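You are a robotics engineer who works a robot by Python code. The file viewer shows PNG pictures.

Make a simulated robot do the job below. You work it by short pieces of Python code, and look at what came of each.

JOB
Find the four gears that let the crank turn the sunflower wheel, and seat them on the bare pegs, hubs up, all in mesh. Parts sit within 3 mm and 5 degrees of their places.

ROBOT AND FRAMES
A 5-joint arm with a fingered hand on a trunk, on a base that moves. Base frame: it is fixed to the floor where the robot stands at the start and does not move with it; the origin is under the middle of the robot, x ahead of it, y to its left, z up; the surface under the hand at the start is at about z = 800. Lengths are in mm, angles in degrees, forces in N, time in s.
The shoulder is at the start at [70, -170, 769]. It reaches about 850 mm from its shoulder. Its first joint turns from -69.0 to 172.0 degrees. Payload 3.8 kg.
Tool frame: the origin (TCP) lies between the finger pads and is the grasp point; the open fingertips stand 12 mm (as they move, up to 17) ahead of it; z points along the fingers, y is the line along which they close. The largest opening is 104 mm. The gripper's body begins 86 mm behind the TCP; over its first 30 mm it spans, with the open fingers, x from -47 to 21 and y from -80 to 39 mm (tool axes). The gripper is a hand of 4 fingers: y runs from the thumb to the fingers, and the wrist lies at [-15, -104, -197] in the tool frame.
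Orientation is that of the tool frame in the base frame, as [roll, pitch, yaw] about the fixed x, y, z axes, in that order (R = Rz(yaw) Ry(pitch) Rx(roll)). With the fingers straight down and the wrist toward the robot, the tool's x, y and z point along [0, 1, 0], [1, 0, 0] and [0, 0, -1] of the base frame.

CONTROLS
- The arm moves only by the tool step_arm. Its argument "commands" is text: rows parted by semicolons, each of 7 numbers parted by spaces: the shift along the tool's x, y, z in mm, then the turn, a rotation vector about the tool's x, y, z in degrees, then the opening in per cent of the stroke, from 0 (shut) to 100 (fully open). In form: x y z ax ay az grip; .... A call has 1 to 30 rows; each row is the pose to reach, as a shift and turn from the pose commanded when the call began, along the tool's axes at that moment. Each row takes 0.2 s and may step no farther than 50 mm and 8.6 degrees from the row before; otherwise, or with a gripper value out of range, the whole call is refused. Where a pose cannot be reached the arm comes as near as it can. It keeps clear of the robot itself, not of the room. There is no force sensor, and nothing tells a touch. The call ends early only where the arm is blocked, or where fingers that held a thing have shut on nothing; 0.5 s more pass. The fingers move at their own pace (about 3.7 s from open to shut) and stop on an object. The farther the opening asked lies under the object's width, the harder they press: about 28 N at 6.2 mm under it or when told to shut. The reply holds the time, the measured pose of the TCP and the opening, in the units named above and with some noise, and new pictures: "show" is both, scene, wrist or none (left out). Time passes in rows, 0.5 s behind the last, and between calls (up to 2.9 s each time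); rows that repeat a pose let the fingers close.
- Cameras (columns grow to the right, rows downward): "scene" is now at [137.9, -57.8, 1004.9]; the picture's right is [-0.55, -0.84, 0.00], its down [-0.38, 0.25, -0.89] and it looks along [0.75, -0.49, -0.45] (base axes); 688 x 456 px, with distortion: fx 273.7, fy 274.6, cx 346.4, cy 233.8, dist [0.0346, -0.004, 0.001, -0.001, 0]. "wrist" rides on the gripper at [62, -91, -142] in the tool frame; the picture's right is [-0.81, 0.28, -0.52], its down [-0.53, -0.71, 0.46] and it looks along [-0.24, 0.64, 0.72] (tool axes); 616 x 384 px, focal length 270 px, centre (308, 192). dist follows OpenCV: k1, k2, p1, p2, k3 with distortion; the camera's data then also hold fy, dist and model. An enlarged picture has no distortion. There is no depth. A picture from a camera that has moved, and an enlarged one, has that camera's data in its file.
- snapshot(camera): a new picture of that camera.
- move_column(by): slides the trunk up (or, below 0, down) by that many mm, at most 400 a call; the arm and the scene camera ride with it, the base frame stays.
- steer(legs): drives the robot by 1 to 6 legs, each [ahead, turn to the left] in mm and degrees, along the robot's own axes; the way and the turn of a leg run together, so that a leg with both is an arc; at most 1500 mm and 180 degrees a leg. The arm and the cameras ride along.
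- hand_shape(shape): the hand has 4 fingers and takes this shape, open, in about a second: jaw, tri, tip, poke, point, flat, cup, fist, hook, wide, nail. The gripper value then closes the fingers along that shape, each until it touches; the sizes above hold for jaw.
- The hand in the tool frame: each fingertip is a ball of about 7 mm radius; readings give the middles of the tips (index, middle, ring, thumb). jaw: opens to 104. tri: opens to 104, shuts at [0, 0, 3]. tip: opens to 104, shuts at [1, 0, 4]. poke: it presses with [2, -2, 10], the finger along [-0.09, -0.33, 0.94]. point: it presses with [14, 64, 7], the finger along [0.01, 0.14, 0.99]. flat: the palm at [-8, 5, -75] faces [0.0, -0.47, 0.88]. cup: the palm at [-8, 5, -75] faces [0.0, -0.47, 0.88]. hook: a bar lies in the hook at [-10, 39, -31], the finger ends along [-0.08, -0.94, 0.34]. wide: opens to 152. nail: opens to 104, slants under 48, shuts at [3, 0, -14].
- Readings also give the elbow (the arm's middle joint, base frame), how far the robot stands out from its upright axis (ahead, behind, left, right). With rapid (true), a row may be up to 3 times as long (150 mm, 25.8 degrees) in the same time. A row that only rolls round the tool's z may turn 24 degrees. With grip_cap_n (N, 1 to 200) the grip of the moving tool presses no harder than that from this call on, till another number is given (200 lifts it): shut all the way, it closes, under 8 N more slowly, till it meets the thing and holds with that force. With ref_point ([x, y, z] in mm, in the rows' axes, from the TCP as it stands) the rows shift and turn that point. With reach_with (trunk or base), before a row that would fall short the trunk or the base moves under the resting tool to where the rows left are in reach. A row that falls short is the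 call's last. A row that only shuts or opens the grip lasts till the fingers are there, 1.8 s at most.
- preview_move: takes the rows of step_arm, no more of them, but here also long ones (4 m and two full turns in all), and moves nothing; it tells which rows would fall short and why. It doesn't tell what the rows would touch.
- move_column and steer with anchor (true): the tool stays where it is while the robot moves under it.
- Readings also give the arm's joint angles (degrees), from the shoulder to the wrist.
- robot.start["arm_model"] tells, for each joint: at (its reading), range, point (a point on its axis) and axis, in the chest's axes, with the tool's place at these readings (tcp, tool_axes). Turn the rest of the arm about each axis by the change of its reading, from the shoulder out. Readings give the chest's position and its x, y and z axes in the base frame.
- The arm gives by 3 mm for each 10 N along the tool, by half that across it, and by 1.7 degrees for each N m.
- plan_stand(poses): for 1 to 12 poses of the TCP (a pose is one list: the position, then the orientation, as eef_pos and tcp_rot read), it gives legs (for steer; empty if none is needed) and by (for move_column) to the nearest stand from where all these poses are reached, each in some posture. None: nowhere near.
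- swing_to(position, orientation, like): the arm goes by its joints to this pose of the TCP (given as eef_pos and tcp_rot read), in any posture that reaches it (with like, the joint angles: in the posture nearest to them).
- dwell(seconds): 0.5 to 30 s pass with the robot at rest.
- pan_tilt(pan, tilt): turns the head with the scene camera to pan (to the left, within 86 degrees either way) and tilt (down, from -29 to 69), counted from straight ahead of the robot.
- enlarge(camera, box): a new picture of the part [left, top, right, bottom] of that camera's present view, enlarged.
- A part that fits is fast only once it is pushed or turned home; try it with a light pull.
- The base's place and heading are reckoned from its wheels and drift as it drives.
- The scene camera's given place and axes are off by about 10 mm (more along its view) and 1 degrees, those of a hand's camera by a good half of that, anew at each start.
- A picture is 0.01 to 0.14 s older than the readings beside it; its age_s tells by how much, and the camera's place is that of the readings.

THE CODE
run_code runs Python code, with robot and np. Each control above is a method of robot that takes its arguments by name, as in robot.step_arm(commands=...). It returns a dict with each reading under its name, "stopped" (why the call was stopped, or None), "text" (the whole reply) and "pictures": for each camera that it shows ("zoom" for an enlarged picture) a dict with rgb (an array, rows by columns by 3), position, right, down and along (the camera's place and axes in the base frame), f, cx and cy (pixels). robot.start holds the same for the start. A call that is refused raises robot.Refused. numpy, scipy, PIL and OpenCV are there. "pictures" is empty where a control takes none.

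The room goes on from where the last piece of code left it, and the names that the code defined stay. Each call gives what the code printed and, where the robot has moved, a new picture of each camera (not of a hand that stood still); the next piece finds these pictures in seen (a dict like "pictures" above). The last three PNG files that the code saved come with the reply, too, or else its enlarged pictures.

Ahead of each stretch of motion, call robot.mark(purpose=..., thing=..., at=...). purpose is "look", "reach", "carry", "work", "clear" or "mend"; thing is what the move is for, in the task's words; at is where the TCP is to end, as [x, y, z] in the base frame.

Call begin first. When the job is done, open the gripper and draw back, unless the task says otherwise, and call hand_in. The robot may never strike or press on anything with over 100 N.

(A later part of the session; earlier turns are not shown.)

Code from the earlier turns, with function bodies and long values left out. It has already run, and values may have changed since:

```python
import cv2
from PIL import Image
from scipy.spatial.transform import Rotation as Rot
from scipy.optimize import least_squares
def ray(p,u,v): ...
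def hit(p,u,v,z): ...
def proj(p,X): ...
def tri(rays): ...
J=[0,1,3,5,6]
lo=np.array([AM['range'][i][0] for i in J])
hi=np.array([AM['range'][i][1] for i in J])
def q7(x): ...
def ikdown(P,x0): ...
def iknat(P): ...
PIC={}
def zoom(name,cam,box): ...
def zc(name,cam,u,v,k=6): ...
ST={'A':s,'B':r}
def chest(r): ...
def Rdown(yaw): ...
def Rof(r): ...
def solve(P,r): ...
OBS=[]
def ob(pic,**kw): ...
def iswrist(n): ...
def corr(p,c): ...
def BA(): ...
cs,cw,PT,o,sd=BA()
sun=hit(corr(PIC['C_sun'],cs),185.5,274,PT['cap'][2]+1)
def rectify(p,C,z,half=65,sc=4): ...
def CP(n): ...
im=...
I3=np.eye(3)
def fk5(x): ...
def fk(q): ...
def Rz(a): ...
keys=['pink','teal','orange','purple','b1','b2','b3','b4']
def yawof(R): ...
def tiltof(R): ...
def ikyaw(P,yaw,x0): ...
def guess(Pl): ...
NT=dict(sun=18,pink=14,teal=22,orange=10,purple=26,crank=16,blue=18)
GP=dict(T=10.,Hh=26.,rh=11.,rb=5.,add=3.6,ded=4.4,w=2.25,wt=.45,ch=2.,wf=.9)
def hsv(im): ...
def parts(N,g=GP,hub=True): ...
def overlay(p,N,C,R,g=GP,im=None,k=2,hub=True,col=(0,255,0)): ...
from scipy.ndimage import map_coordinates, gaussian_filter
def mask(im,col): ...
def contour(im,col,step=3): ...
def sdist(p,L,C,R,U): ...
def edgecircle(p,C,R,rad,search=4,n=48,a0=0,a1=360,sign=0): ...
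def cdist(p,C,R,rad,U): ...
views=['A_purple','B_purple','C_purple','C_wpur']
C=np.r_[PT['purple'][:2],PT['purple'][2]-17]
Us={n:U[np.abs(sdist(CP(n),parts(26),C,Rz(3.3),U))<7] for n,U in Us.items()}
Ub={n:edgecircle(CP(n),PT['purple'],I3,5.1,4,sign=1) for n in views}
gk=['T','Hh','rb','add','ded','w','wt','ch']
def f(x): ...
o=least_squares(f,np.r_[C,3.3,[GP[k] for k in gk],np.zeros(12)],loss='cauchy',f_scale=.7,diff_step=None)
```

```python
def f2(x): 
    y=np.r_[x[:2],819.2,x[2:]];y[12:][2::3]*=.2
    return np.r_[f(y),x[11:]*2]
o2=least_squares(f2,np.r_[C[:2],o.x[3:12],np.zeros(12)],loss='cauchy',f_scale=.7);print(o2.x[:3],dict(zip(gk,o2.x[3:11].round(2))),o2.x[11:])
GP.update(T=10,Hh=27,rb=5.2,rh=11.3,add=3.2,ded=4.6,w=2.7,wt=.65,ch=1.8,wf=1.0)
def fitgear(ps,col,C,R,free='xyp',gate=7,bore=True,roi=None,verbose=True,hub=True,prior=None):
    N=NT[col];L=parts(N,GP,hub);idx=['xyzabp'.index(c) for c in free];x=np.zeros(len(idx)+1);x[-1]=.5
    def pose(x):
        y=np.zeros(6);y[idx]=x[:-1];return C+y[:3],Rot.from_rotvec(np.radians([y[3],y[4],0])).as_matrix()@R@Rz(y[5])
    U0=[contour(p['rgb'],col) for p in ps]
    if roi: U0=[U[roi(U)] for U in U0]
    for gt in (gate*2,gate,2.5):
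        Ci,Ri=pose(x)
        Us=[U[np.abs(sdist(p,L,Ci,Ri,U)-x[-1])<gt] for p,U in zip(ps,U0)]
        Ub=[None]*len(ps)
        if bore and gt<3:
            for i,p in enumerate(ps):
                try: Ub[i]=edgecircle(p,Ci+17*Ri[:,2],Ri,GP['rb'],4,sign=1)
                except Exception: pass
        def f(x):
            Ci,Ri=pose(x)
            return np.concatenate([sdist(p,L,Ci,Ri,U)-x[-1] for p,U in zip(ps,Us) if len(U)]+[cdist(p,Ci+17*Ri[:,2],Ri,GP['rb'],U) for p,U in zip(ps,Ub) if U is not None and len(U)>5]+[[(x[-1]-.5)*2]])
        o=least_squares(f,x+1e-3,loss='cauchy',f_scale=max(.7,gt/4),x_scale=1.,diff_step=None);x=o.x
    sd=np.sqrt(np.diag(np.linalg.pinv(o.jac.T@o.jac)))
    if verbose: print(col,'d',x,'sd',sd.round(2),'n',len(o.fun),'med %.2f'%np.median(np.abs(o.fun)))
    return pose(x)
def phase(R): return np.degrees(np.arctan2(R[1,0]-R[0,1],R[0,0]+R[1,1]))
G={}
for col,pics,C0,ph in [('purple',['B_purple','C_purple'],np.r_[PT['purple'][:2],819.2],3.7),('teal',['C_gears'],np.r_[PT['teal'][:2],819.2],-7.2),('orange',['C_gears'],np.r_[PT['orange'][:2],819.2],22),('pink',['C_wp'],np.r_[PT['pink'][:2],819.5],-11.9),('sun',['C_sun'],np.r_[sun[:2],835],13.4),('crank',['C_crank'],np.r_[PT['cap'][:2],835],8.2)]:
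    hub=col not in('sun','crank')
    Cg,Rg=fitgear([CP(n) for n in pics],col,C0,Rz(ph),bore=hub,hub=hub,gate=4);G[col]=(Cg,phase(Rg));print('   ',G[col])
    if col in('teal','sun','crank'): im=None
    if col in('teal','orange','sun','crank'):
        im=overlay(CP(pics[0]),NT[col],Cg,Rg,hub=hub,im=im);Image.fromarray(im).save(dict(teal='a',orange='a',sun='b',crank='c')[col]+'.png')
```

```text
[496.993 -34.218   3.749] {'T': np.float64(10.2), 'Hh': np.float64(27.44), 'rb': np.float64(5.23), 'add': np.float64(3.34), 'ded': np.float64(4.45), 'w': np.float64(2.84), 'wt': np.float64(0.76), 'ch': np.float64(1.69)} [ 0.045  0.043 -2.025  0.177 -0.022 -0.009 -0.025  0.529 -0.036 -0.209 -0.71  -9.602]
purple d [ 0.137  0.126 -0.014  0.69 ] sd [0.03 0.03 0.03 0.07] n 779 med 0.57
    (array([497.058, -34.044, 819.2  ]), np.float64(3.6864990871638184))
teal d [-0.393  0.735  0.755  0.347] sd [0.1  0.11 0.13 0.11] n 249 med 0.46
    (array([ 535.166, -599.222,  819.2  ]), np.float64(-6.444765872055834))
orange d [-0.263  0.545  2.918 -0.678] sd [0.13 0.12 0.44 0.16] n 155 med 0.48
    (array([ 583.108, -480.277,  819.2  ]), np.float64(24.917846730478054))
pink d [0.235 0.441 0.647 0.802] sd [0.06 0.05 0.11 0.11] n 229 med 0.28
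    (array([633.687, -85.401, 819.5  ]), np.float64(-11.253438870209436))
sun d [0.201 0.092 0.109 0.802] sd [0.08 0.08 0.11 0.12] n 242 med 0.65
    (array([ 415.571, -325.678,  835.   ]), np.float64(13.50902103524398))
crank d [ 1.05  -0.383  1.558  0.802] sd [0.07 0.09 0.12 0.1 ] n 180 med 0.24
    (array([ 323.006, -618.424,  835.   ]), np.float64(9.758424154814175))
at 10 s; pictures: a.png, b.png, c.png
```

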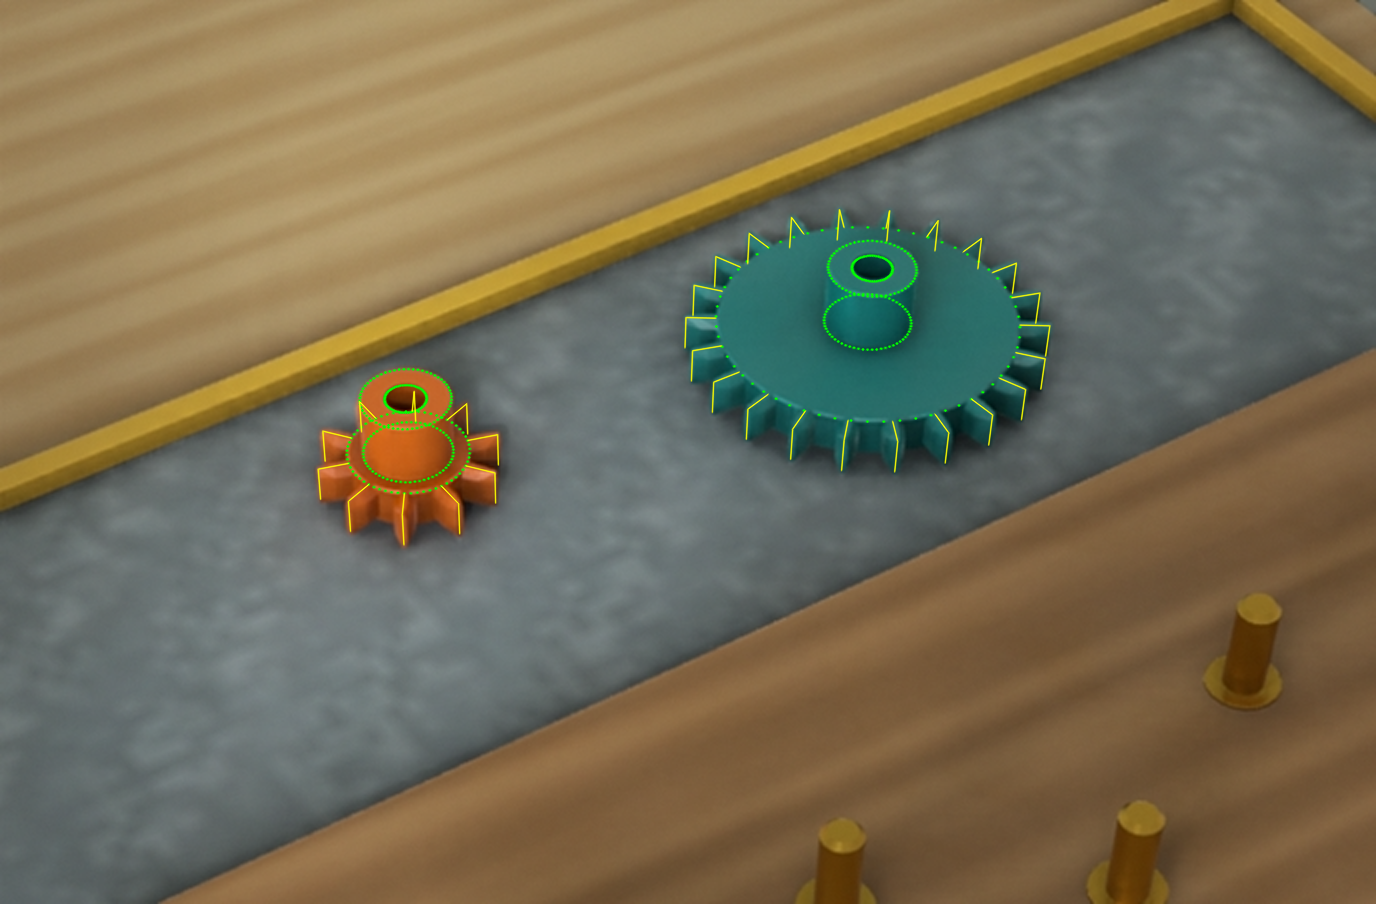

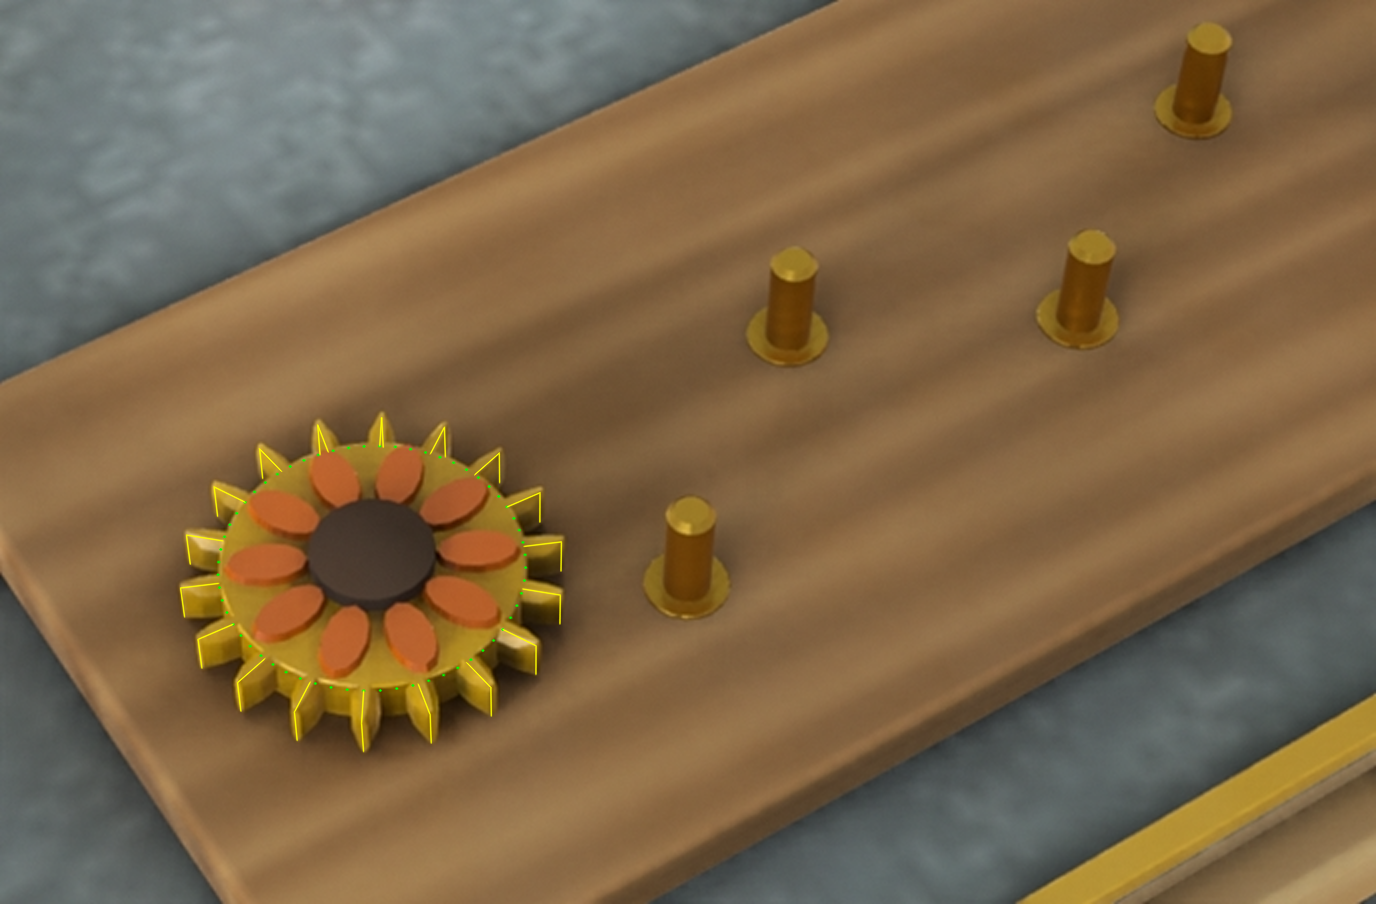

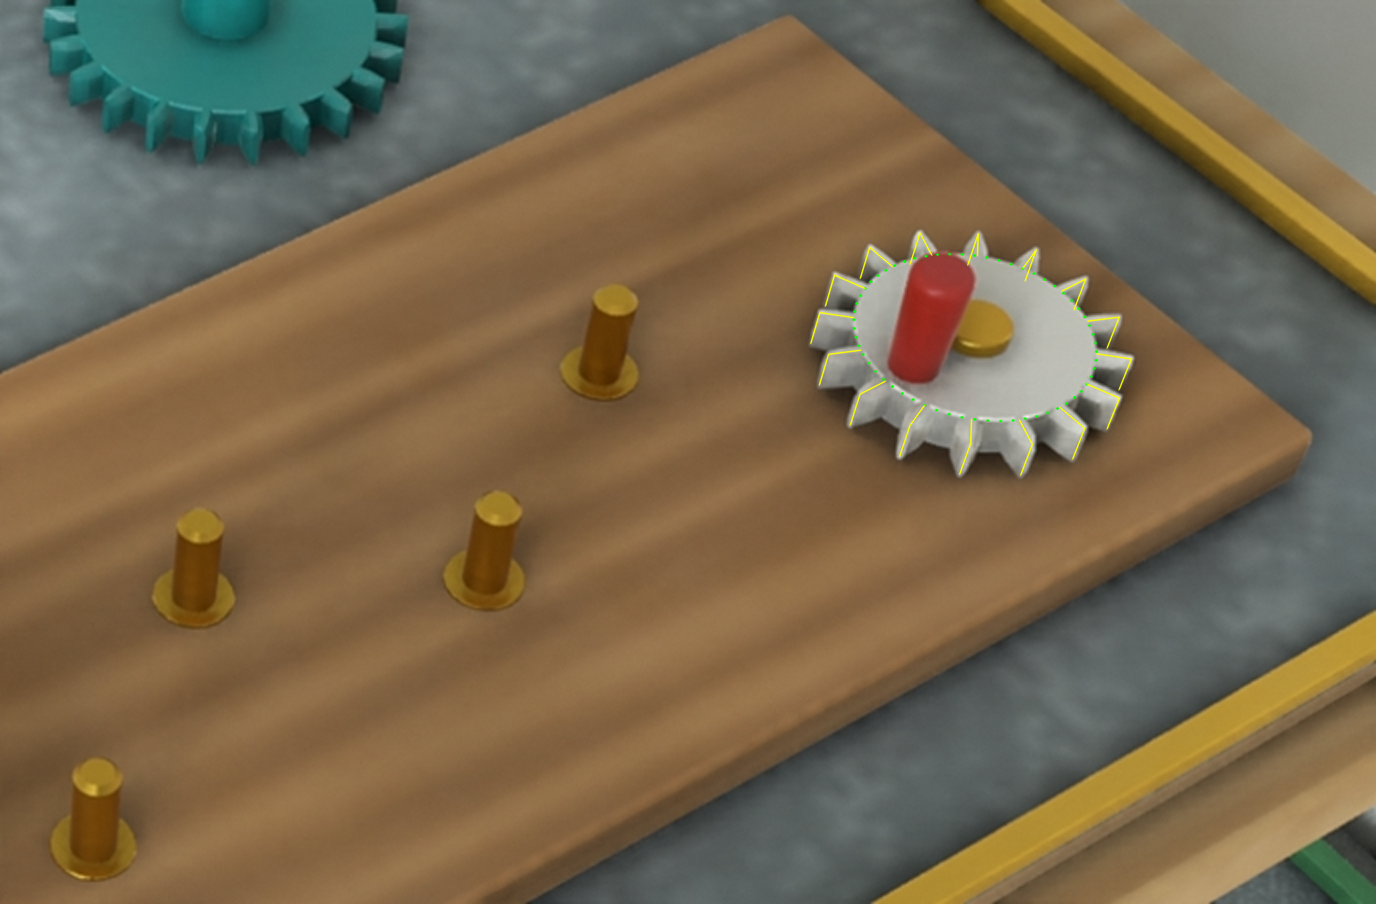

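```python
def fitcircle(p,C,rad,search=3,fixr=False,**kw):
    x=np.r_[C[:2],rad]
    for it in range(3):
        U=edgecircle(p,np.r_[x[:2],C[2]],I3,x[2],search,**kw)
        o=least_squares(lambda x:np.r_[cdist(p,np.r_[x[:2],C[2]],I3,x[2],U),(x[2]-rad)*(100 if fixr else .1)],x,loss='soft_l1',f_scale=.4);x=o.x
    return x,len(U),np.median(np.abs(o.fun))
PEG={}
for i in (1,2,3,4):
    xs=[]
    for n in ['C_sun','C_crank']:
        p=CP(n);C0=hit(CP('C_sun'),*[v for a_,k,v in OBS if a_=='C_sun' and k=='b%d'%i][0],824.4)
        az=np.degrees(np.arctan2(*(C0-p['position'])[1::-1]))
        x,n_,e=fitcircle(p,C0,8.7,a0=az+45,a1=az+315);xs.append(x);print(i,n,x,n_,e)
    PEG[i]=np.mean(xs,0)[:2]
order=['sun','pink','teal','orange','purple','crank']
POS=dict(zip(order,[G['sun'][0][:2],PEG[1],PEG[2],PEG[3],PEG[4],G['crank'][0][:2]]))
print([np.linalg.norm(POS[a_]-POS[b_]).round(2) for a_,b_ in zip(order,order[1:])])
def wrap(a,p): return (a+p/2)%p-p/2
def meshphase(A,phA,B,POS):
    d=POS[B]-POS[A];th=np.degrees(np.arctan2(d[1],d[0]))
    return wrap(th+180+(180-NT[A]*(phA-th))/NT[B],360/NT[B])
def mesherr(A,phA,B,phB,POS): return np.radians(wrap(phB-meshphase(A,phA,B,POS),360/NT[B]))*2*NT[B]
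ph={'sun':G['sun'][1]}
for a_,b_ in zip(order,order[1:]): ph[b_]=meshphase(a_,ph[a_],b_,POS)
ph2={'crank':G['crank'][1]}
for a_,b_ in zip(order[::-1],order[-2::-1]): ph2[b_]=meshphase(a_,ph2[a_],b_,POS)
print(ph,ph2,mesherr('purple',ph['purple'],'crank',G['crank'][1],POS))
for th in [-10,-12,-14]:
  print('heading',th)
  for H in range(1220,1400,20):
    out=''
    for k in ['purple','pink','teal','orange']:
        t0_=0 if k=='purple' else th
        Pl=Rz(-t0_)@np.r_[G[k][0][:2],836-(1169 if k=='purple' else H)];x,e,y0=ikdown(Pl,guess(Pl))
        Pl=Rz(-th)@np.r_[POS[k],862-H];x,e2,y1=ikdown(Pl,guess(Pl))
        pp=G[k][1]+y1+th-y0-t0_
        out+='  %s %5.1f %5.1f %s'%(k,wrap(pp-ph[k],360/NT[k]),wrap(pp-ph2[k],360/NT[k]),('P' if e>.5 else ' ')+('X' if e2>.5 else ' '))
    print(H,out)
```

```text
1 C_sun [ 371.946 -373.824    8.845] 48 0.3464686490309147
1 C_crank [ 371.646 -373.705    8.893] 48 0.453705795852434
2 C_sun [ 402.906 -439.304    8.899] 48 0.24663291737651172
2 C_crank [ 402.8   -439.069    9.068] 48 0.39297433152786665
3 C_sun [ 360.581 -487.974    9.033] 48 0.4082842465078585
3 C_crank [ 360.494 -487.918    8.965] 48 0.4554808110933728
4 C_sun [ 382.131 -557.244    8.94 ] 48 0.5643475322564272
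4 C_crank [ 382.448 -557.79     8.929] 48 0.3866151185401785
[np.float64(65.03), np.float64(72.42), np.float64(64.56), np.float64(72.89), np.float64(85.0)]
{'sun': np.float64(13.50902103524398), 'pink': np.float64(1.6291258758236573), 'teal': np.float64(-0.39097024315364415), 'orange': np.float64(-4.187936403510008), 'purple': np.float64(4.881741743964152), 'crank': np.float64(10.974221985646437)} {'crank': np.float64(9.758424154814175), 'purple': np.float64(5.629925024476304), 'orange': np.float64(-6.133212932841616), 'teal': np.float64(0.49324636108804576), 'pink': np.float64(0.2396426405866201), 'sun': np.float64(-5.410269781793829)} -0.679029605972096
heading -10
1220   purple  -2.1  -2.8     pink  -4.5  -3.1     teal  -6.7  -7.6     orange -13.6 -11.7   
1240   purple   0.2  -0.5     pink  -2.1  -0.7     teal  -5.8  -6.7     orange -11.4  -9.5   
1260   purple   2.9   2.2     pink   0.4   1.8     teal  -5.0  -5.8     orange  -9.0  -7.0   
1280   purple   5.9   5.2     pink   2.9   4.3     teal  -4.1  -5.0     orange  -6.3  -4.4   
1300   purple  -4.7  -5.4     pink   5.5   6.9     teal  -3.4  -4.3     orange  -3.6  -1.6   
1320   purple  -1.2  -2.0     pink   8.0   9.4     teal  -2.9  -3.8     orange  -0.8   1.1   
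1340   purple   2.2   1.5     pink  10.4  11.8     teal  -3.4  -4.3     orange   1.8   3.8   
1360   purple   5.7   5.0     pink  12.7 -11.6     teal  -2.8  -3.7 P   orange   4.3   6.2   
1380   purple  -4.8  -5.5     pink -10.8  -9.4     teal  -1.6  -2.5 P   orange   6.3   8.2   
heading -12
1220   purple   5.2   4.4     pink  -2.8  -1.4     teal  -5.5  -6.4     orange  -9.3  -7.3   
1240   purple  -6.6   6.5     pink  -0.6   0.8     teal  -4.8  -5.7     orange  -7.3  -5.4   
1260   purple  -4.3  -5.0     pink   1.6   3.0     teal  -4.1  -5.0     orange  -5.3  -3.3   
1280   purple  -1.7  -2.4     pink   3.9   5.3     teal  -3.5  -4.3     orange  -3.0  -1.1   
1300   purple   1.1   0.3     pink   6.3   7.6     teal  -2.9  -3.8     orange  -0.8   1.2   
1320   purple   3.9   3.2     pink   8.5   9.9     teal  -2.7  -3.6     orange   1.5   3.4   
1340   purple   6.8   6.1     pink  10.8  12.2     teal  -3.5  -4.4 P   orange   3.6   5.6   
1360   purple  -4.1  -4.9     pink -12.8 -11.4     teal  -2.4  -3.3 P   orange   5.6   7.5   
1380   purple  -1.4  -2.1     pink -10.6  -9.2     teal  -1.4  -2.3 P   orange   6.8   8.8   
heading -14
1220   purple  -2.7  -3.4     pink  -1.3   0.1     teal  -4.6  -5.5     orange  -5.9  -3.9   
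1240   purple  -0.9  -1.6     pink   0.7   2.1     teal  -4.0  -4.9     orange  -4.2  -2.3   
1260   purple   1.2   0.4     pink   2.7   4.1     teal  -3.4  -4.3     orange  -2.4  -0.5   
1280   purple   3.4   2.7     pink   4.8   6.2     teal  -3.0  -3.8     orange  -0.5   1.4   
1300   purple   5.8   5.0     pink   6.9   8.3     teal  -2.6  -3.5     orange   1.4   3.3   
1320   purple  -5.7  -6.4     pink   9.1  10.4     teal  -2.8  -3.6     orange   3.2   5.2   
1340   purple  -3.2  -4.0     pink  11.2  12.5     teal  -3.0  -3.9 P   orange   5.0   6.9   
1360   purple  -0.8  -1.5     pink -12.5 -11.1     teal  -2.0  -2.9 P   orange   6.5   8.5   
1380   purple   1.6   0.8     pink -10.3  -9.0     teal  -1.2  -2.1 P   orange   7.7   9.6 P
at 10 s; pictures: none, as the robot has not moved
```

```python
robot.mark(purpose='reach',thing='purple gear',at=[497,-34,862])
r=robot.hand_shape(shape='tri');print(r['text'])
def pathdown(r,W,step=32,ease=True):
    """fingers-down poses along a polyline W (rounded), from the present pose"""
    c,Rc=chest(r);P0=np.array(r['eef_pos']);W=np.vstack([P0,W]).astype(float)
    for _ in range(3 if len(W)>2 else 0):
        Q=[W[0]]
        for i in range(1,len(W)-1):
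            for j in (i-1,i+1):
                d=W[j]-W[i];Q.append(W[i]+d*min(.25,20/np.linalg.norm(d)))
        W=np.array(Q+[W[-1]])
    L=np.r_[0,np.cumsum(np.linalg.norm(np.diff(W,axis=0),axis=1))]
    n=max(2,int(np.ceil(L[-1]/step*(1.3 if ease else 1))))
    while True:
        t=np.arange(1,n+1)/n;t=.45*t+.55*(1-np.cos(np.pi*t))/2 if ease else t
        Ps=np.array([np.interp(t*L[-1],L,W[:,k]) for k in range(3)]).T
        x=np.array(r['joint angles'])[J];out=[];worst=0
        for P in Ps:
            x,e,yaw=ikdown(Rc.T@(P-c),x);out.append((P,Rc@fk5(x)[1]));worst=max(worst,e)
        Rs=[Rof(r)]+[o[1] for o in out]
        if max(Rot.from_matrix(a.T@b).magnitude() for a,b in zip(Rs,Rs[1:]))<np.radians(8.2) or n>=30: break
        n+=1
    print('rows',n,'worst ik %.2f'%worst,'end q',x.round(1),'yaw %.1f'%yawof(out[-1][1]))
    return out
def rows(r,poses,grip,base=None):
    P0,R0=base if base else (np.array(r['eef_pos']),Rof(r));g=np.broadcast_to(grip,len(poses))
    return '; '.join(' '.join('%.2f'%v for v in np.r_[R0.T@(P-P0),Rot.from_matrix(R0.T@R).as_rotvec(degrees=True),gi]) for (P,R),gi in zip(poses,g))
poses=pathdown(r,[[498,-34,864]])
print(robot.preview_move(commands=rows(r,poses,45))['text'])
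```

```text
t: 11.0
eef_pos: [600.2, -49.5, 980.6]
tcp_rot: [180.0, 0.0, 111.0]
gripper_width: 102.3
shape: tri
fingertips: [[8.2, 58.2, 2.6], [-8.6, 59.4, 4.6], [-24.7, -7.3, -51.1], [-0.6, -60.3, 2.3]]
joint angles: [45.4, -12.6, 0.0, 101.2, 0.0, -111.2, -14.7]
elbow: [325.7, -95.9, 958.1]
trunk travel left (down, up): [-621.0, 319.0]
robot x, y, heading: [1.9, -1.1, -0.3]
stands out: [678.0, 272.0, 309.0, 309.0]
chest position: [-0.1, 0.1, 1168.7]
chest axes: [[1.0, 0.0, 0.0], [0.0, 1.0, 0.0001], [0.0, -0.0001, 1.0]]
head pan, tilt: [-45.1, 50.1]
rows 7 worst ik 0.00 end q [  19.1  -18.1  119.5 -106.2  -29.1] yaw 30.1
would fall short: row 4, 5, 6, 7 (row 4: the arm would meet the robot's body; short by 28.0 mm and 2.0 degrees; no clear posture reaches the last pose from here; with reach_with the robot looks for a place from which the rows are in reach)
fingertips at the last pose, as now bent (base frame): [[544.0, 2.0, 860.0], [553.0, -13.0, 859.0], [504.0, -59.0, 915.0], [446.0, -64.0, 861.0]]
at 11 s; pictures: scene, wrist
```

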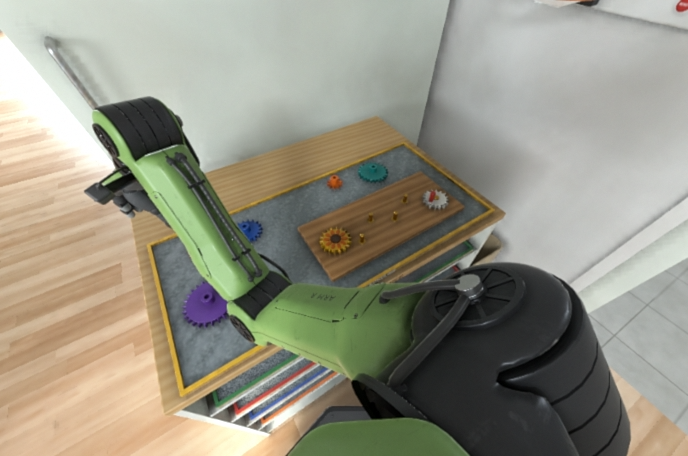

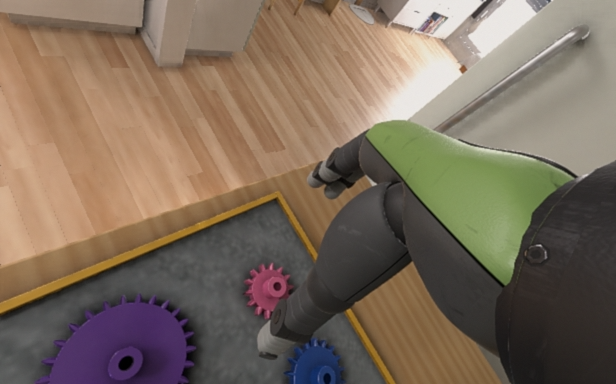

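```python
def canreach(Pl):
    c,Rc=chest(r);x,e,yaw=ikdown(Pl,guess(Pl))
    t=robot.preview_move(commands=rows(r,[(c+Rc@Pl,Rc@fk5(x)[1])],100))['text'].split('\n')[0]
    return x,e,t
for k,ths in [('purple',[0,3,6,9,12]),('pink',[3,0,-3,-6,-9,-13])]:
  for H in [1169,1260,1330]:
    for th in ths:
        x,e,t=canreach(Rz(-th)@np.r_[G[k][0][:2],836-H]);print(k,H,th,x.round(0),round(e,1),t[:110])
```

```text
purple 1169 0 [  16.  -18.  118. -101.  -29.] 0.0 would fall short: row 1 (row 1: the arm would meet the robot's body; short by 109.0 mm and 5.0 degrees; no cle
purple 1169 3 [  15.  -14.  120. -101.  -24.] 0.0 would fall short: row 1 (row 1: the arm would meet the robot's body; short by 91.0 mm and 0.0 degrees; no clea
purple 1169 6 [  13.  -11.  123. -101.  -18.] 0.0 would fall short: row 1 (row 1: the arm would meet the robot's body; short by 59.0 mm and 2.0 degrees; no clea
purple 1169 9 [  12.   -7.  125. -101.  -11.] 0.0 every row is in reach
purple 1169 12 [  11.   -3.  127. -101.   -5.] 0.0 every row is in reach
purple 1260 0 [  7. -16. 108. -82. -28.] 0.0 would fall short: row 1 (row 1: the arm would meet the robot's body; short by 183.0 mm and 3.0 degrees; no cle
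purple 1260 3 [  6. -13. 111. -82. -22.] 0.0 would fall short: row 1 (row 1: the arm would meet the robot's body; short by 162.0 mm and 2.0 degrees; no cle
purple 1260 6 [  5. -10. 113. -82. -16.] 0.0 would fall short: row 1 (row 1: the arm would meet the robot's body; short by 131.0 mm and 4.0 degrees; anothe
purple 1260 9 [  4.  -6. 115. -82. -11.] 0.0 every row is in reach
purple 1260 12 [  2.  -3. 117. -82.  -4.] 0.0 every row is in reach
purple 1330 0 [  4. -15.  98. -68. -25.] 0.0 would fall short: row 1 (row 1: the arm can't take that pose from this posture; short by 254.0 mm and 1.0 degr
purple 1330 3 [  3. -12. 100. -68. -20.] 0.0 would fall short: row 1 (row 1: the arm can't take that pose from this posture; short by 243.0 mm and 4.0 degr
purple 1330 6 [  2.  -9. 102. -68. -15.] 0.0 would fall short: row 1 (row 1: the arm would meet the robot's body; short by 198.0 mm and 6.0 degrees; anothe
purple 1330 9 [  0.  -6. 104. -68.  -9.] 0.0 every row is in reach
purple 1330 12 [ -1.  -2. 106. -68.  -4.] 0.0 every row is in reach
pink 1169 3 [ 32.  -4.  92. -87.  -5.] 0.0 every row is in reach
pink 1169 0 [ 33.  -7.  89. -86. -10.] 0.0 every row is in reach
pink 1169 -3 [ 35. -11.  86. -85. -15.] 0.0 every row is in reach
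pink 1169 -6 [ 36. -14.  83. -84. -19.] 0.0 every row is in reach
pink 1169 -9 [ 37. -17.  80. -83. -22.] 0.0 would fall short: row 1 (row 1: the arm would meet the robot's body; short by 49.0 mm and 2.0 degrees; the las
pink 1169 -13 [ 39. -21.  75. -82. -27.] 0.0 would fall short: row 1 (row 1: the arm would meet the robot's body; short by 116.0 mm and 9.0 degrees; no cle
pink 1260 3 [ 27.  -4.  82. -72.  -5.] 0.0 every row is in reach
pink 1260 0 [ 28.  -7.  79. -71. -10.] 0.0 every row is in reach
pink 1260 -3 [ 30. -10.  76. -70. -14.] 0.0 every row is in reach
pink 1260 -6 [ 31. -13.  73. -69. -18.] 0.0 every row is in reach
pink 1260 -9 [ 33. -15.  69. -68. -22.] 0.0 would fall short: row 1 (row 1: the arm would meet the robot's body; short by 112.0 mm and 3.0 degrees; the la
pink 1260 -13 [ 35. -19.  64. -66. -26.] 0.0 would fall short: row 1 (row 1: the arm would meet the robot's body; short by 176.0 mm and 8.0 degrees; no cle
pink 1330 3 [ 25.  -3.  70. -59.  -5.] 0.0 every row is in reach
pink 1330 0 [ 27.  -6.  67. -57.  -9.] 0.0 every row is in reach
pink 1330 -3 [ 29.  -9.  64. -56. -13.] 0.0 every row is in reach
pink 1330 -6 [ 30. -12.  60. -55. -17.] 0.0 every row is in reach
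pink 1330 -9 [ 32. -14.  56. -54. -20.] 0.0 would fall short: row 1 (row 1: the arm would meet the robot's body; short by 169.0 mm and 2.0 degrees; the la
pink 1330 -13 [ 35. -17.  50. -51. -24.] 0.0 would fall short: row 1 (row 1: the arm can't take that pose from this posture; short by 257.0 mm and 7.0 degr
at 11 s; pictures: scene, wrist
```

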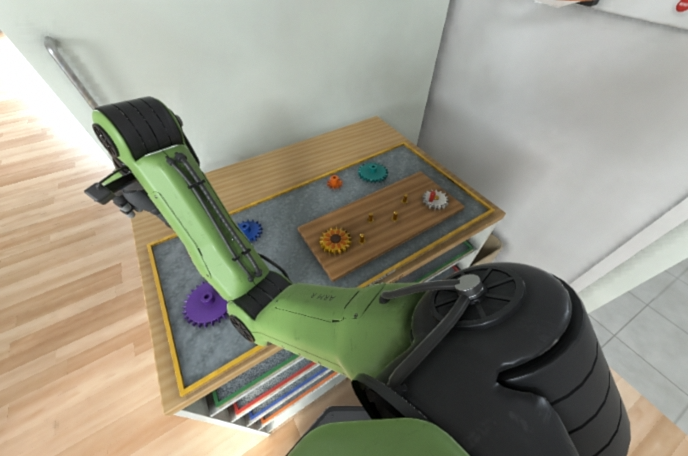

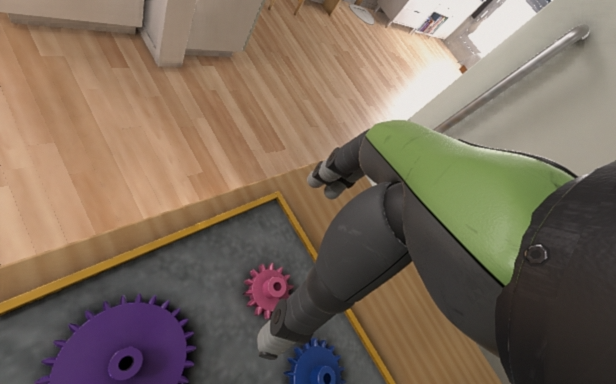

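```python
def local(P,back,th):
    a=np.radians(th);o=-back*np.array([np.sinc(a/np.pi),(1-np.cos(a))/a if a else 0,0])
    return Rz(-th)@(np.array(P)-o)
for back,th in [(60,3),(80,2),(90,1),(100,0),(110,0),(120,0),(130,-1.5),(145,-3),(160,-4)]:
    print('--',back,th)
    for k in ['purple']:
        for H in [1169,1230]:
            for z in [830]:
                x,e,t=canreach(local(np.r_[G[k][0][:2],z-H],back,th));print('  ',k,H,x.round(1),t[:40])
    for k in ['purple','pink','teal','orange']:
        o1=[];o2=[]
        for H in range(1040,1400,10):
            def ok(P,zs):
                for z in zs:
                    Pl=local(np.r_[P[:2],z-H],back,th);x,e,y=ikdown(Pl,guess(Pl))
                    if e>.3 or x[2]<18 or x[3]<-112: return None
                return y+th
            y=ok(G[k][0],[865,833]);
            if y is not None:o1.append((H,round(y)))
            y=ok(POS[k],[890,850])
            if y is not None:o2.append((H,round(y)))
        print('  ',k,'pick',o1[:1],o1[-1:],'place',o2[:1],o2[-1:])
```

```text
-- 60 3
   purple 1169 [ 22.1 -11.9 107.1 -94.1 -18.6] would fall short: row 1 (row 1: the arm 
   purple 1230 [ 17.  -11.3 101.1 -82.8 -18.1] would fall short: row 1 (row 1: the arm 
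   purple pick [(1100, 24)] [(1390, 17)] place [(1310, -123)] [(1390, -89)]
   pink pick [(1040, 8)] [(1380, 7)] place [(1260, -62)] [(1390, -39)]
   teal pick [(1040, -71)] [(1280, -62)] place [(1270, -79)] [(1390, -54)]
   orange pick [(1040, -55)] [(1340, -43)] place [(1360, -86)] [(1390, -73)]
-- 80 2
   purple 1169 [ 25.2 -12.3 101.7 -91.9 -18.7] would fall short: row 1 (row 1: the arm 
   purple 1230 [ 20.5 -11.6  95.7 -81.  -18.3] would fall short: row 1 (row 1: the arm 
   purple pick [(1080, 24)] [(1390, 17)] place [(1260, -111)] [(1390, -79)]
   pink pick [(1040, 9)] [(1340, 7)] place [(1240, -60)] [(1390, -38)]
   teal pick [(1040, -64)] [(1240, -59)] place [(1230, -76)] [(1390, -51)]
   orange pick [(1040, -49)] [(1300, -42)] place [(1300, -94)] [(1390, -67)]
-- 90 1
   purple 1169 [ 27.  -13.   98.4 -90.6 -19.4] would fall short: row 1 (row 1: the arm 
   purple 1230 [ 22.4 -12.3  92.4 -79.8 -19.1] would fall short: row 1 (row 1: the arm 
   purple pick [(1070, 24)] [(1390, 17)] place [(1220, -105)] [(1390, -74)]
   pink pick [(1040, 9)] [(1320, 8)] place [(1230, -57)] [(1390, -37)]
   teal pick [(1040, -59)] [(1210, -57)] place [(1210, -72)] [(1390, -49)]
   orange pick [(1040, -46)] [(1280, -41)] place [(1270, -91)] [(1390, -63)]
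-- 100 0
   purple 1169 [ 28.8 -13.6  95.1 -89.2 -20.1] would fall short: row 1 (row 1: the arm 
   purple 1230 [ 24.4 -12.9  89.  -78.6 -19.7] would fall short: row 1 (row 1: the arm 
   purple pick [(1050, 24)] [(1390, 17)] place [(1190, -99)] [(1390, -69)]
   pink pick [(1040, 9)] [(1290, 8)] place [(1210, -56)] [(1390, -37)]
   teal pick [(1040, -55)] [(1180, -54)] place [(1190, -69)] [(1390, -47)]
   orange pick [(1040, -43)] [(1250, -40)] place [(1250, -87)] [(1390, -60)]
-- 110 0
   purple 1169 [ 30.2 -13.3  92.5 -88.  -19.2] every row is in reach
   purple 1230 [ 26.  -12.6  86.4 -77.5 -19. ] would fall short: row 1 (row 1: the arm 
   purple pick [(1040, 24)] [(1390, 17)] place [(1170, -96)] [(1390, -68)]
   pink pick [(1040, 9)] [(1270, 8)] place [(1200, -55)] [(1390, -36)]
   teal pick [(1040, -52)] [(1140, -52)] place [(1180, -68)] [(1390, -46)]
   orange pick [(1040, -41)] [(1230, -38)] place [(1230, -86)] [(1390, -59)]
-- 120 0
   purple 1169 [ 31.7 -12.9  89.9 -86.7 -18.5] every row is in reach
   purple 1230 [ 27.7 -12.3  83.7 -76.4 -18.2] every row is in reach
   purple pick [(1040, 23)] [(1390, 16)] place [(1140, -93)] [(1390, -66)]
   pink pick [(1040, 8)] [(1240, 8)] place [(1200, -54)] [(1390, -36)]
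   teal pick [(1040, -48)] [(1090, -49)] place [(1170, -66)] [(1390, -46)]
   orange pick [(1040, -39)] [(1200, -38)] place [(1220, -84)] [(1390, -58)]
-- 130 -1.5
   purple 1169 [ 33.8 -14.   85.8 -85.  -19.5] every row is in reach
   purple 1230 [ 30.  -13.3  79.5 -74.8 -19.3] would fall short: row 1 (row 1: the arm 
   purple pick [(1040, 23)] [(1390, 17)] place [(1090, -85)] [(1390, -62)]
   pink pick [(1040, 9)] [(1200, 8)] place [(1180, -51)] [(1390, -35)]
   teal pick [] [] place [(1140, -62)] [(1390, -44)]
   orange pick [(1040, -35)] [(1150, -35)] place [(1190, -79)] [(1390, -55)]
-- 145 -3
   purple 1169 [ 36.8 -14.9  80.  -82.4 -20. ] every row is in reach
   purple 1230 [ 33.3 -14.1  73.5 -72.2 -19.8] every row is in reach
   purple pick [(1040, 23)] [(1390, 16)] place [(1040, -75)] [(1390, -58)]
   pink pick [(1040, 8)] [(1110, 8)] place [(1160, -48)] [(1390, -34)]
   teal pick [] [] place [(1100, -57)] [(1390, -42)]
   orange pick [] [] place [(1150, -73)] [(1390, -52)]
-- 160 -4
   purple 1169 [ 39.7 -15.2  74.4 -79.7 -19.6] every row is in reach
   purple 1230 [ 36.6 -14.5  67.5 -69.5 -19.5] every row is in reach
   purple pick [(1040, 22)] [(1380, 16)] place [(1040, -70)] [(1390, -54)]
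   pink pick [] [] place [(1130, -45)] [(1390, -32)]
   teal pick [] [] place [(1070, -53)] [(1390, -40)]
   orange pick [] [] place [(1110, -69)] [(1390, -50)]
at 11 s; pictures: scene, wrist
```

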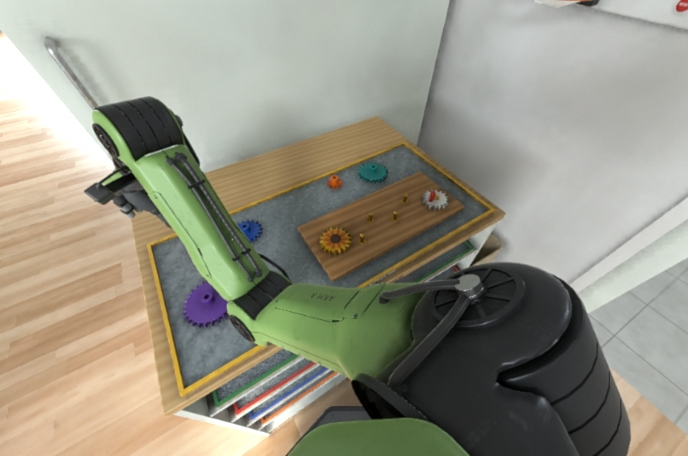

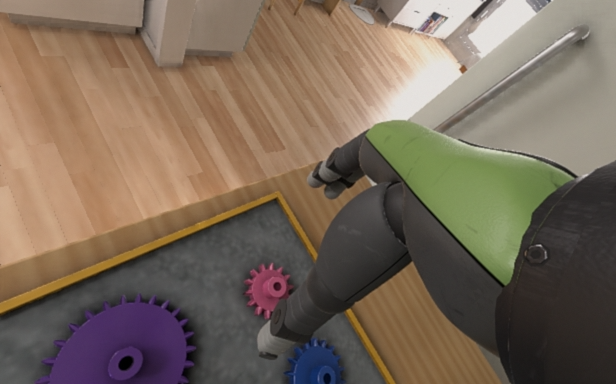

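```python
robot.mark(purpose='reach',thing='purple gear',at=[475,-49,980])
r=robot.steer(legs=[[-125,0]]);print(r['text']);ST['D']=r
```

```text
t: 12.8
eef_pos: [478.0, -50.6, 979.6]
tcp_rot: [180.0, 0.0, 110.9]
gripper_width: 102.3
shape: tri
fingertips: [[8.2, 58.2, 2.6], [-8.6, 59.4, 4.6], [-24.3, -7.2, -55.1], [-0.6, -60.3, 2.3]]
joint angles: [45.4, -12.6, 0.0, 101.2, 0.0, -111.2, -14.7]
elbow: [203.9, -93.7, 954.9]
trunk travel left (down, up): [-621.0, 319.0]
robot x, y, heading: [-123.9, -0.1, -0.2]
stands out: [678.0, 272.0, 309.0, 309.0]
chest position: [-123.1, -0.2, 1169.3]
chest axes: [[1.0, -0.0009, -0.0008], [0.0009, 1.0, 0.0001], [0.0008, -0.0001, 1.0]]
head pan, tilt: [-45.1, 50.1]
at 13 s; pictures: scene, wrist
```

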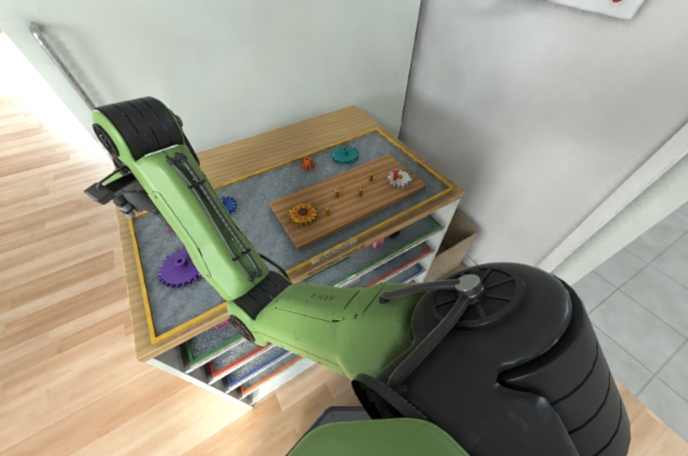

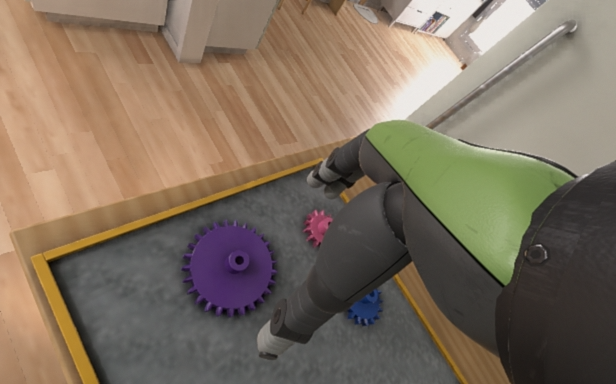

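```python
def zat(name,cam,X,k=6):
    p=corr(robot.snapshot(camera=cam)['pictures'][cam],cw if cam=='wrist' else cs);u,v=proj(p,X)[0];q=zc(name,cam,u,v,k);q['cam']=cam;return CP(name)
PIC['D_S']=seen['scene'];PIC['D_W']=seen['wrist']
p=zat('D_wpur','wrist',G['purple'][0],3.4)
Cg,Rg=fitgear([p],'purple',G['purple'][0],Rz(G['purple'][1]),'xyzp');print(Cg,phase(Rg))
Image.fromarray(overlay(p,26,Cg,Rg)).save('a.png')
Cg,Rg=fitgear([p],'purple',Cg,Rg,'xyzabp');print(Cg,phase(Rg))
Cg,Rg=fitgear([p],'purple',G['purple'][0],Rz(G['purple'][1]),'xyp');print(Cg,phase(Rg))
for n,X,cols in [('D_purple',G['purple'][0],['purple']),('D_sun',np.r_[390,-420,830],['sun']),('D_crank',np.r_[360,-530,830],['crank']),('D_gears',np.r_[560,-540,830],['teal','orange'])]:
    p=zat(n,'scene',X)
    for col in cols:
        hub=col not in('sun','crank')
        Cg,Rg=fitgear([p],col,G[col][0],Rz(G[col][1]),bore=hub,hub=hub,gate=4)
for i in (1,2,3,4):
    p=CP('D_sun');az=np.degrees(np.arctan2(*(PEG[i]-p['position'][:2])[::-1]))
    x,n_,e=fitcircle(p,np.r_[PEG[i],824.4],8.95,a0=az+45,a1=az+315);print(i,x[:2]-PEG[i],x[2],e)
```

```text
purple d [ 2.567 -2.399 -1.798 -0.02   0.434] sd [0.17 0.03 0.42 0.03 0.13] n 563 med 0.40
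[499.625 -36.442 817.402] 3.6665892927491344
purple d [-0.007  0.004  0.028 -0.027  0.133 -0.007  0.438] sd [0.17 0.03 0.42 0.16 0.15 0.05 0.13] n 562 med 0.38
[499.619 -36.438 817.429] 3.659858606704208
purple d [ 1.871 -2.345 -0.001 -0.079] sd [0.03 0.03 0.04 0.07] n 566 med 0.43
[498.929 -36.389 819.2  ] 3.685390742589117
purple d [ 1.611 -0.503 -0.111  0.407] sd [0.07 0.04 0.06 0.1 ] n 293 med 0.38
sun d [ 1.591 -1.038 -0.125  0.938] sd [0.1  0.09 0.13 0.13] n 209 med 0.61
crank d [ 1.524 -1.044  0.035  0.797] sd [0.09 0.11 0.15 0.1 ] n 153 med 0.24
teal d [ 1.359 -1.255 -0.087  0.301] sd [0.11 0.11 0.14 0.11] n 231 med 0.42
orange d [ 1.847 -1.331  0.287 -0.488] sd [0.13 0.12 0.54 0.2 ] n 148 med 0.40
1 [ 1.471 -0.597] 9.016836183303054 0.709924552448383
2 [ 1.298 -0.672] 9.122921146193258 0.29353115996931106
3 [ 1.524 -1.041] 9.122218179550842 0.37720888901147315
4 [ 1.187 -0.718] 9.145137063406334 0.300467816197398
at 13 s; pictures: a.png
```

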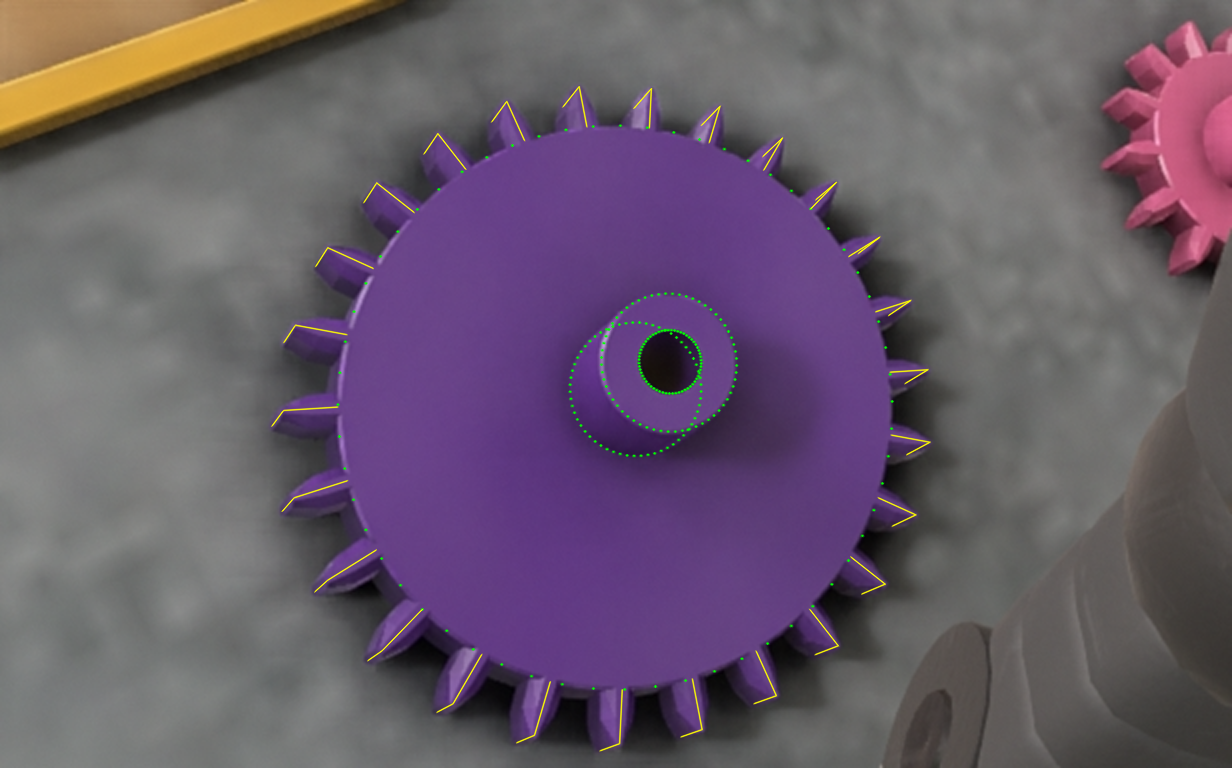

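```python
SH=np.array([1.5,-.85,0])
def short(r):
    c,Rc=chest(r);p,R=fk(r['joint angles'])
    print('stopped',r['stopped'],'| eef',r['eef_pos'],r['tcp_rot'],'fk',(c+Rc@p).round(1),'w',r['gripper_width'],'chest',r['chest position'],'\n tips',r['fingertips'],'q',r['joint angles'])
    extra=[l for l in r['text'].split('\n') if l.split(':')[0] not in r]
    if extra: print(extra)
def go(poses,grip,name=None,base=None,**kw):
    global r
    cmd=rows(r,poses,grip,base);t=robot.preview_move(commands=cmd)['text'].split('\n')[0]
    if not t.startswith('every row'): print('NOT MOVED:',t);return False
    r=robot.step_arm(commands=cmd,**kw);short(r)
    if name: ST[name]=r
    return True
poses=pathdown(r,[[498.7,-35.4,864]],step=24)
robot.mark(purpose='reach',thing='purple gear',at=[498.7,-35.4,836])
go(poses,40,'E')
```

```text
rows 7 worst ik 0.00 end q [ 35.3 -13.   91.1 -91.5 -17.8] yaw 21.9
stopped None | eef [497.4, -37.3, 864.5] [-179.7, -0.2, 111.9] fk [497.5 -36.3 864.4] w 41.0 chest [-122.1, -0.4, 1168.8] 
 tips [[8.6, 28.1, 3.5], [-8.7, 27.8, 3.4], [-24.3, -7.2, -55.1], [-0.3, -27.7, 3.1]] q [35.2, -13.0, 0.0, 91.6, 0.0, -92.1, -17.7]
at 14 s; pictures: scene, wrist
```

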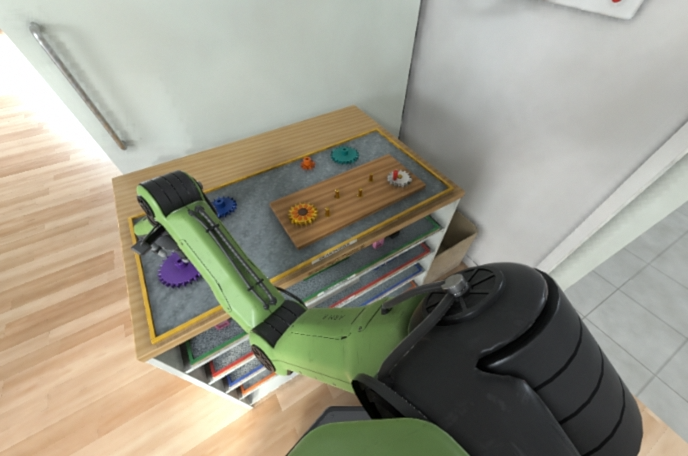

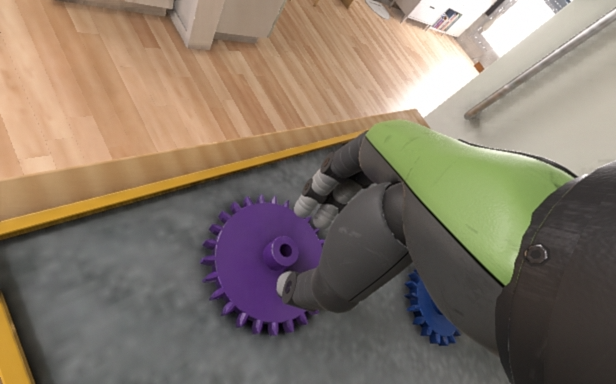

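```python
def tips(r): return np.array(r['fingertips'])@Rof(r).T+r['eef_pos']
def drawtips(p,im,r,k=2):
    for X in tips(r):
        d=X-p['position'];d/=np.linalg.norm(d);e1=np.cross(d,[0,0,1.]);e1/=np.linalg.norm(e1);e2=np.cross(d,e1)
        a=np.linspace(0,2*np.pi,40)
        for u in (proj(p,X+7*(np.outer(np.cos(a),e1)+np.outer(np.sin(a),e2)))+.5)*k-.5:
            if np.abs(u).max()<5000: cv2.circle(im,(int(u[0]*16),int(u[1]*16)),14,(255,60,60),-1,cv2.LINE_AA,4)
    return im
def intool(r,C,R): return Rof(r).T@(C-np.array(r['eef_pos'])),Rof(r).T@R
p=zat('E_wpur','wrist',G['purple'][0]+SH+[5,0,10],2.4)
Cg,Rg=fitgear([p],'purple',G['purple'][0]+SH,Rz(G['purple'][1]),'xyzp');print(Cg,phase(Rg),intool(r,Cg,Rg)[0])
Image.fromarray(drawtips(p,overlay(p,26,Cg,Rg),r)).save('a.png')
p=zat('E_purple','scene',G['purple'][0]+SH+[5,0,20]);C2,R2=fitgear([p],'purple',G['purple'][0]+SH,Rz(G['purple'][1]),'xyp',gate=4)
Image.fromarray(drawtips(p,overlay(p,26,C2,R2),r)).save('b.png')
for n,k in [('A_W','A'),('B_W','B'),('C_W','C'),('D_W','D'),('D_wpur','D'),('E_wpur','E')]:
    q=PIC[n];a_,b_=intool(ST[k],q['position'],np.array([q['right'],q['down'],q['along']]).T);print(n,a_,Rot.from_matrix(b_).as_rotvec(degrees=True))
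print(r['pictures'].keys(), seen['wrist']['position'],PIC['E_wpur']['position'])
```

```text
purple d [ 0.483 -1.655 -2.803 -0.059  0.231] sd [0.17 0.05 0.32 0.05 0.17] n 398 med 0.43
[499.041 -36.548 816.397] 3.6279735748032715 [-0.083  2.055 48.093]
purple d [-0.007  0.333 -0.154  0.475] sd [0.08 0.05 0.07 0.11] n 263 med 0.42
A_W [  61.   -91.8 -141.4] [-33.381  48.173 142.444]
B_W [  63.   -91.1 -141.8] [-33.466  48.256 142.493]
C_W [  62.518  -91.15  -141.3  ] [-33.389  48.188 142.62 ]
D_W [  62.114  -91.459 -142.   ] [-33.539  48.271 142.573]
D_wpur [  62.114  -91.459 -142.   ] [-33.539  48.271 142.573]
E_wpur [  63.322  -91.88  -140.501] [-33.525  48.283 142.532]
dict_keys([]) [ 389.4  -13.  1005.7] [ 389.4  -13.  1005.7]
at 14 s; pictures: a.png, b.png
```

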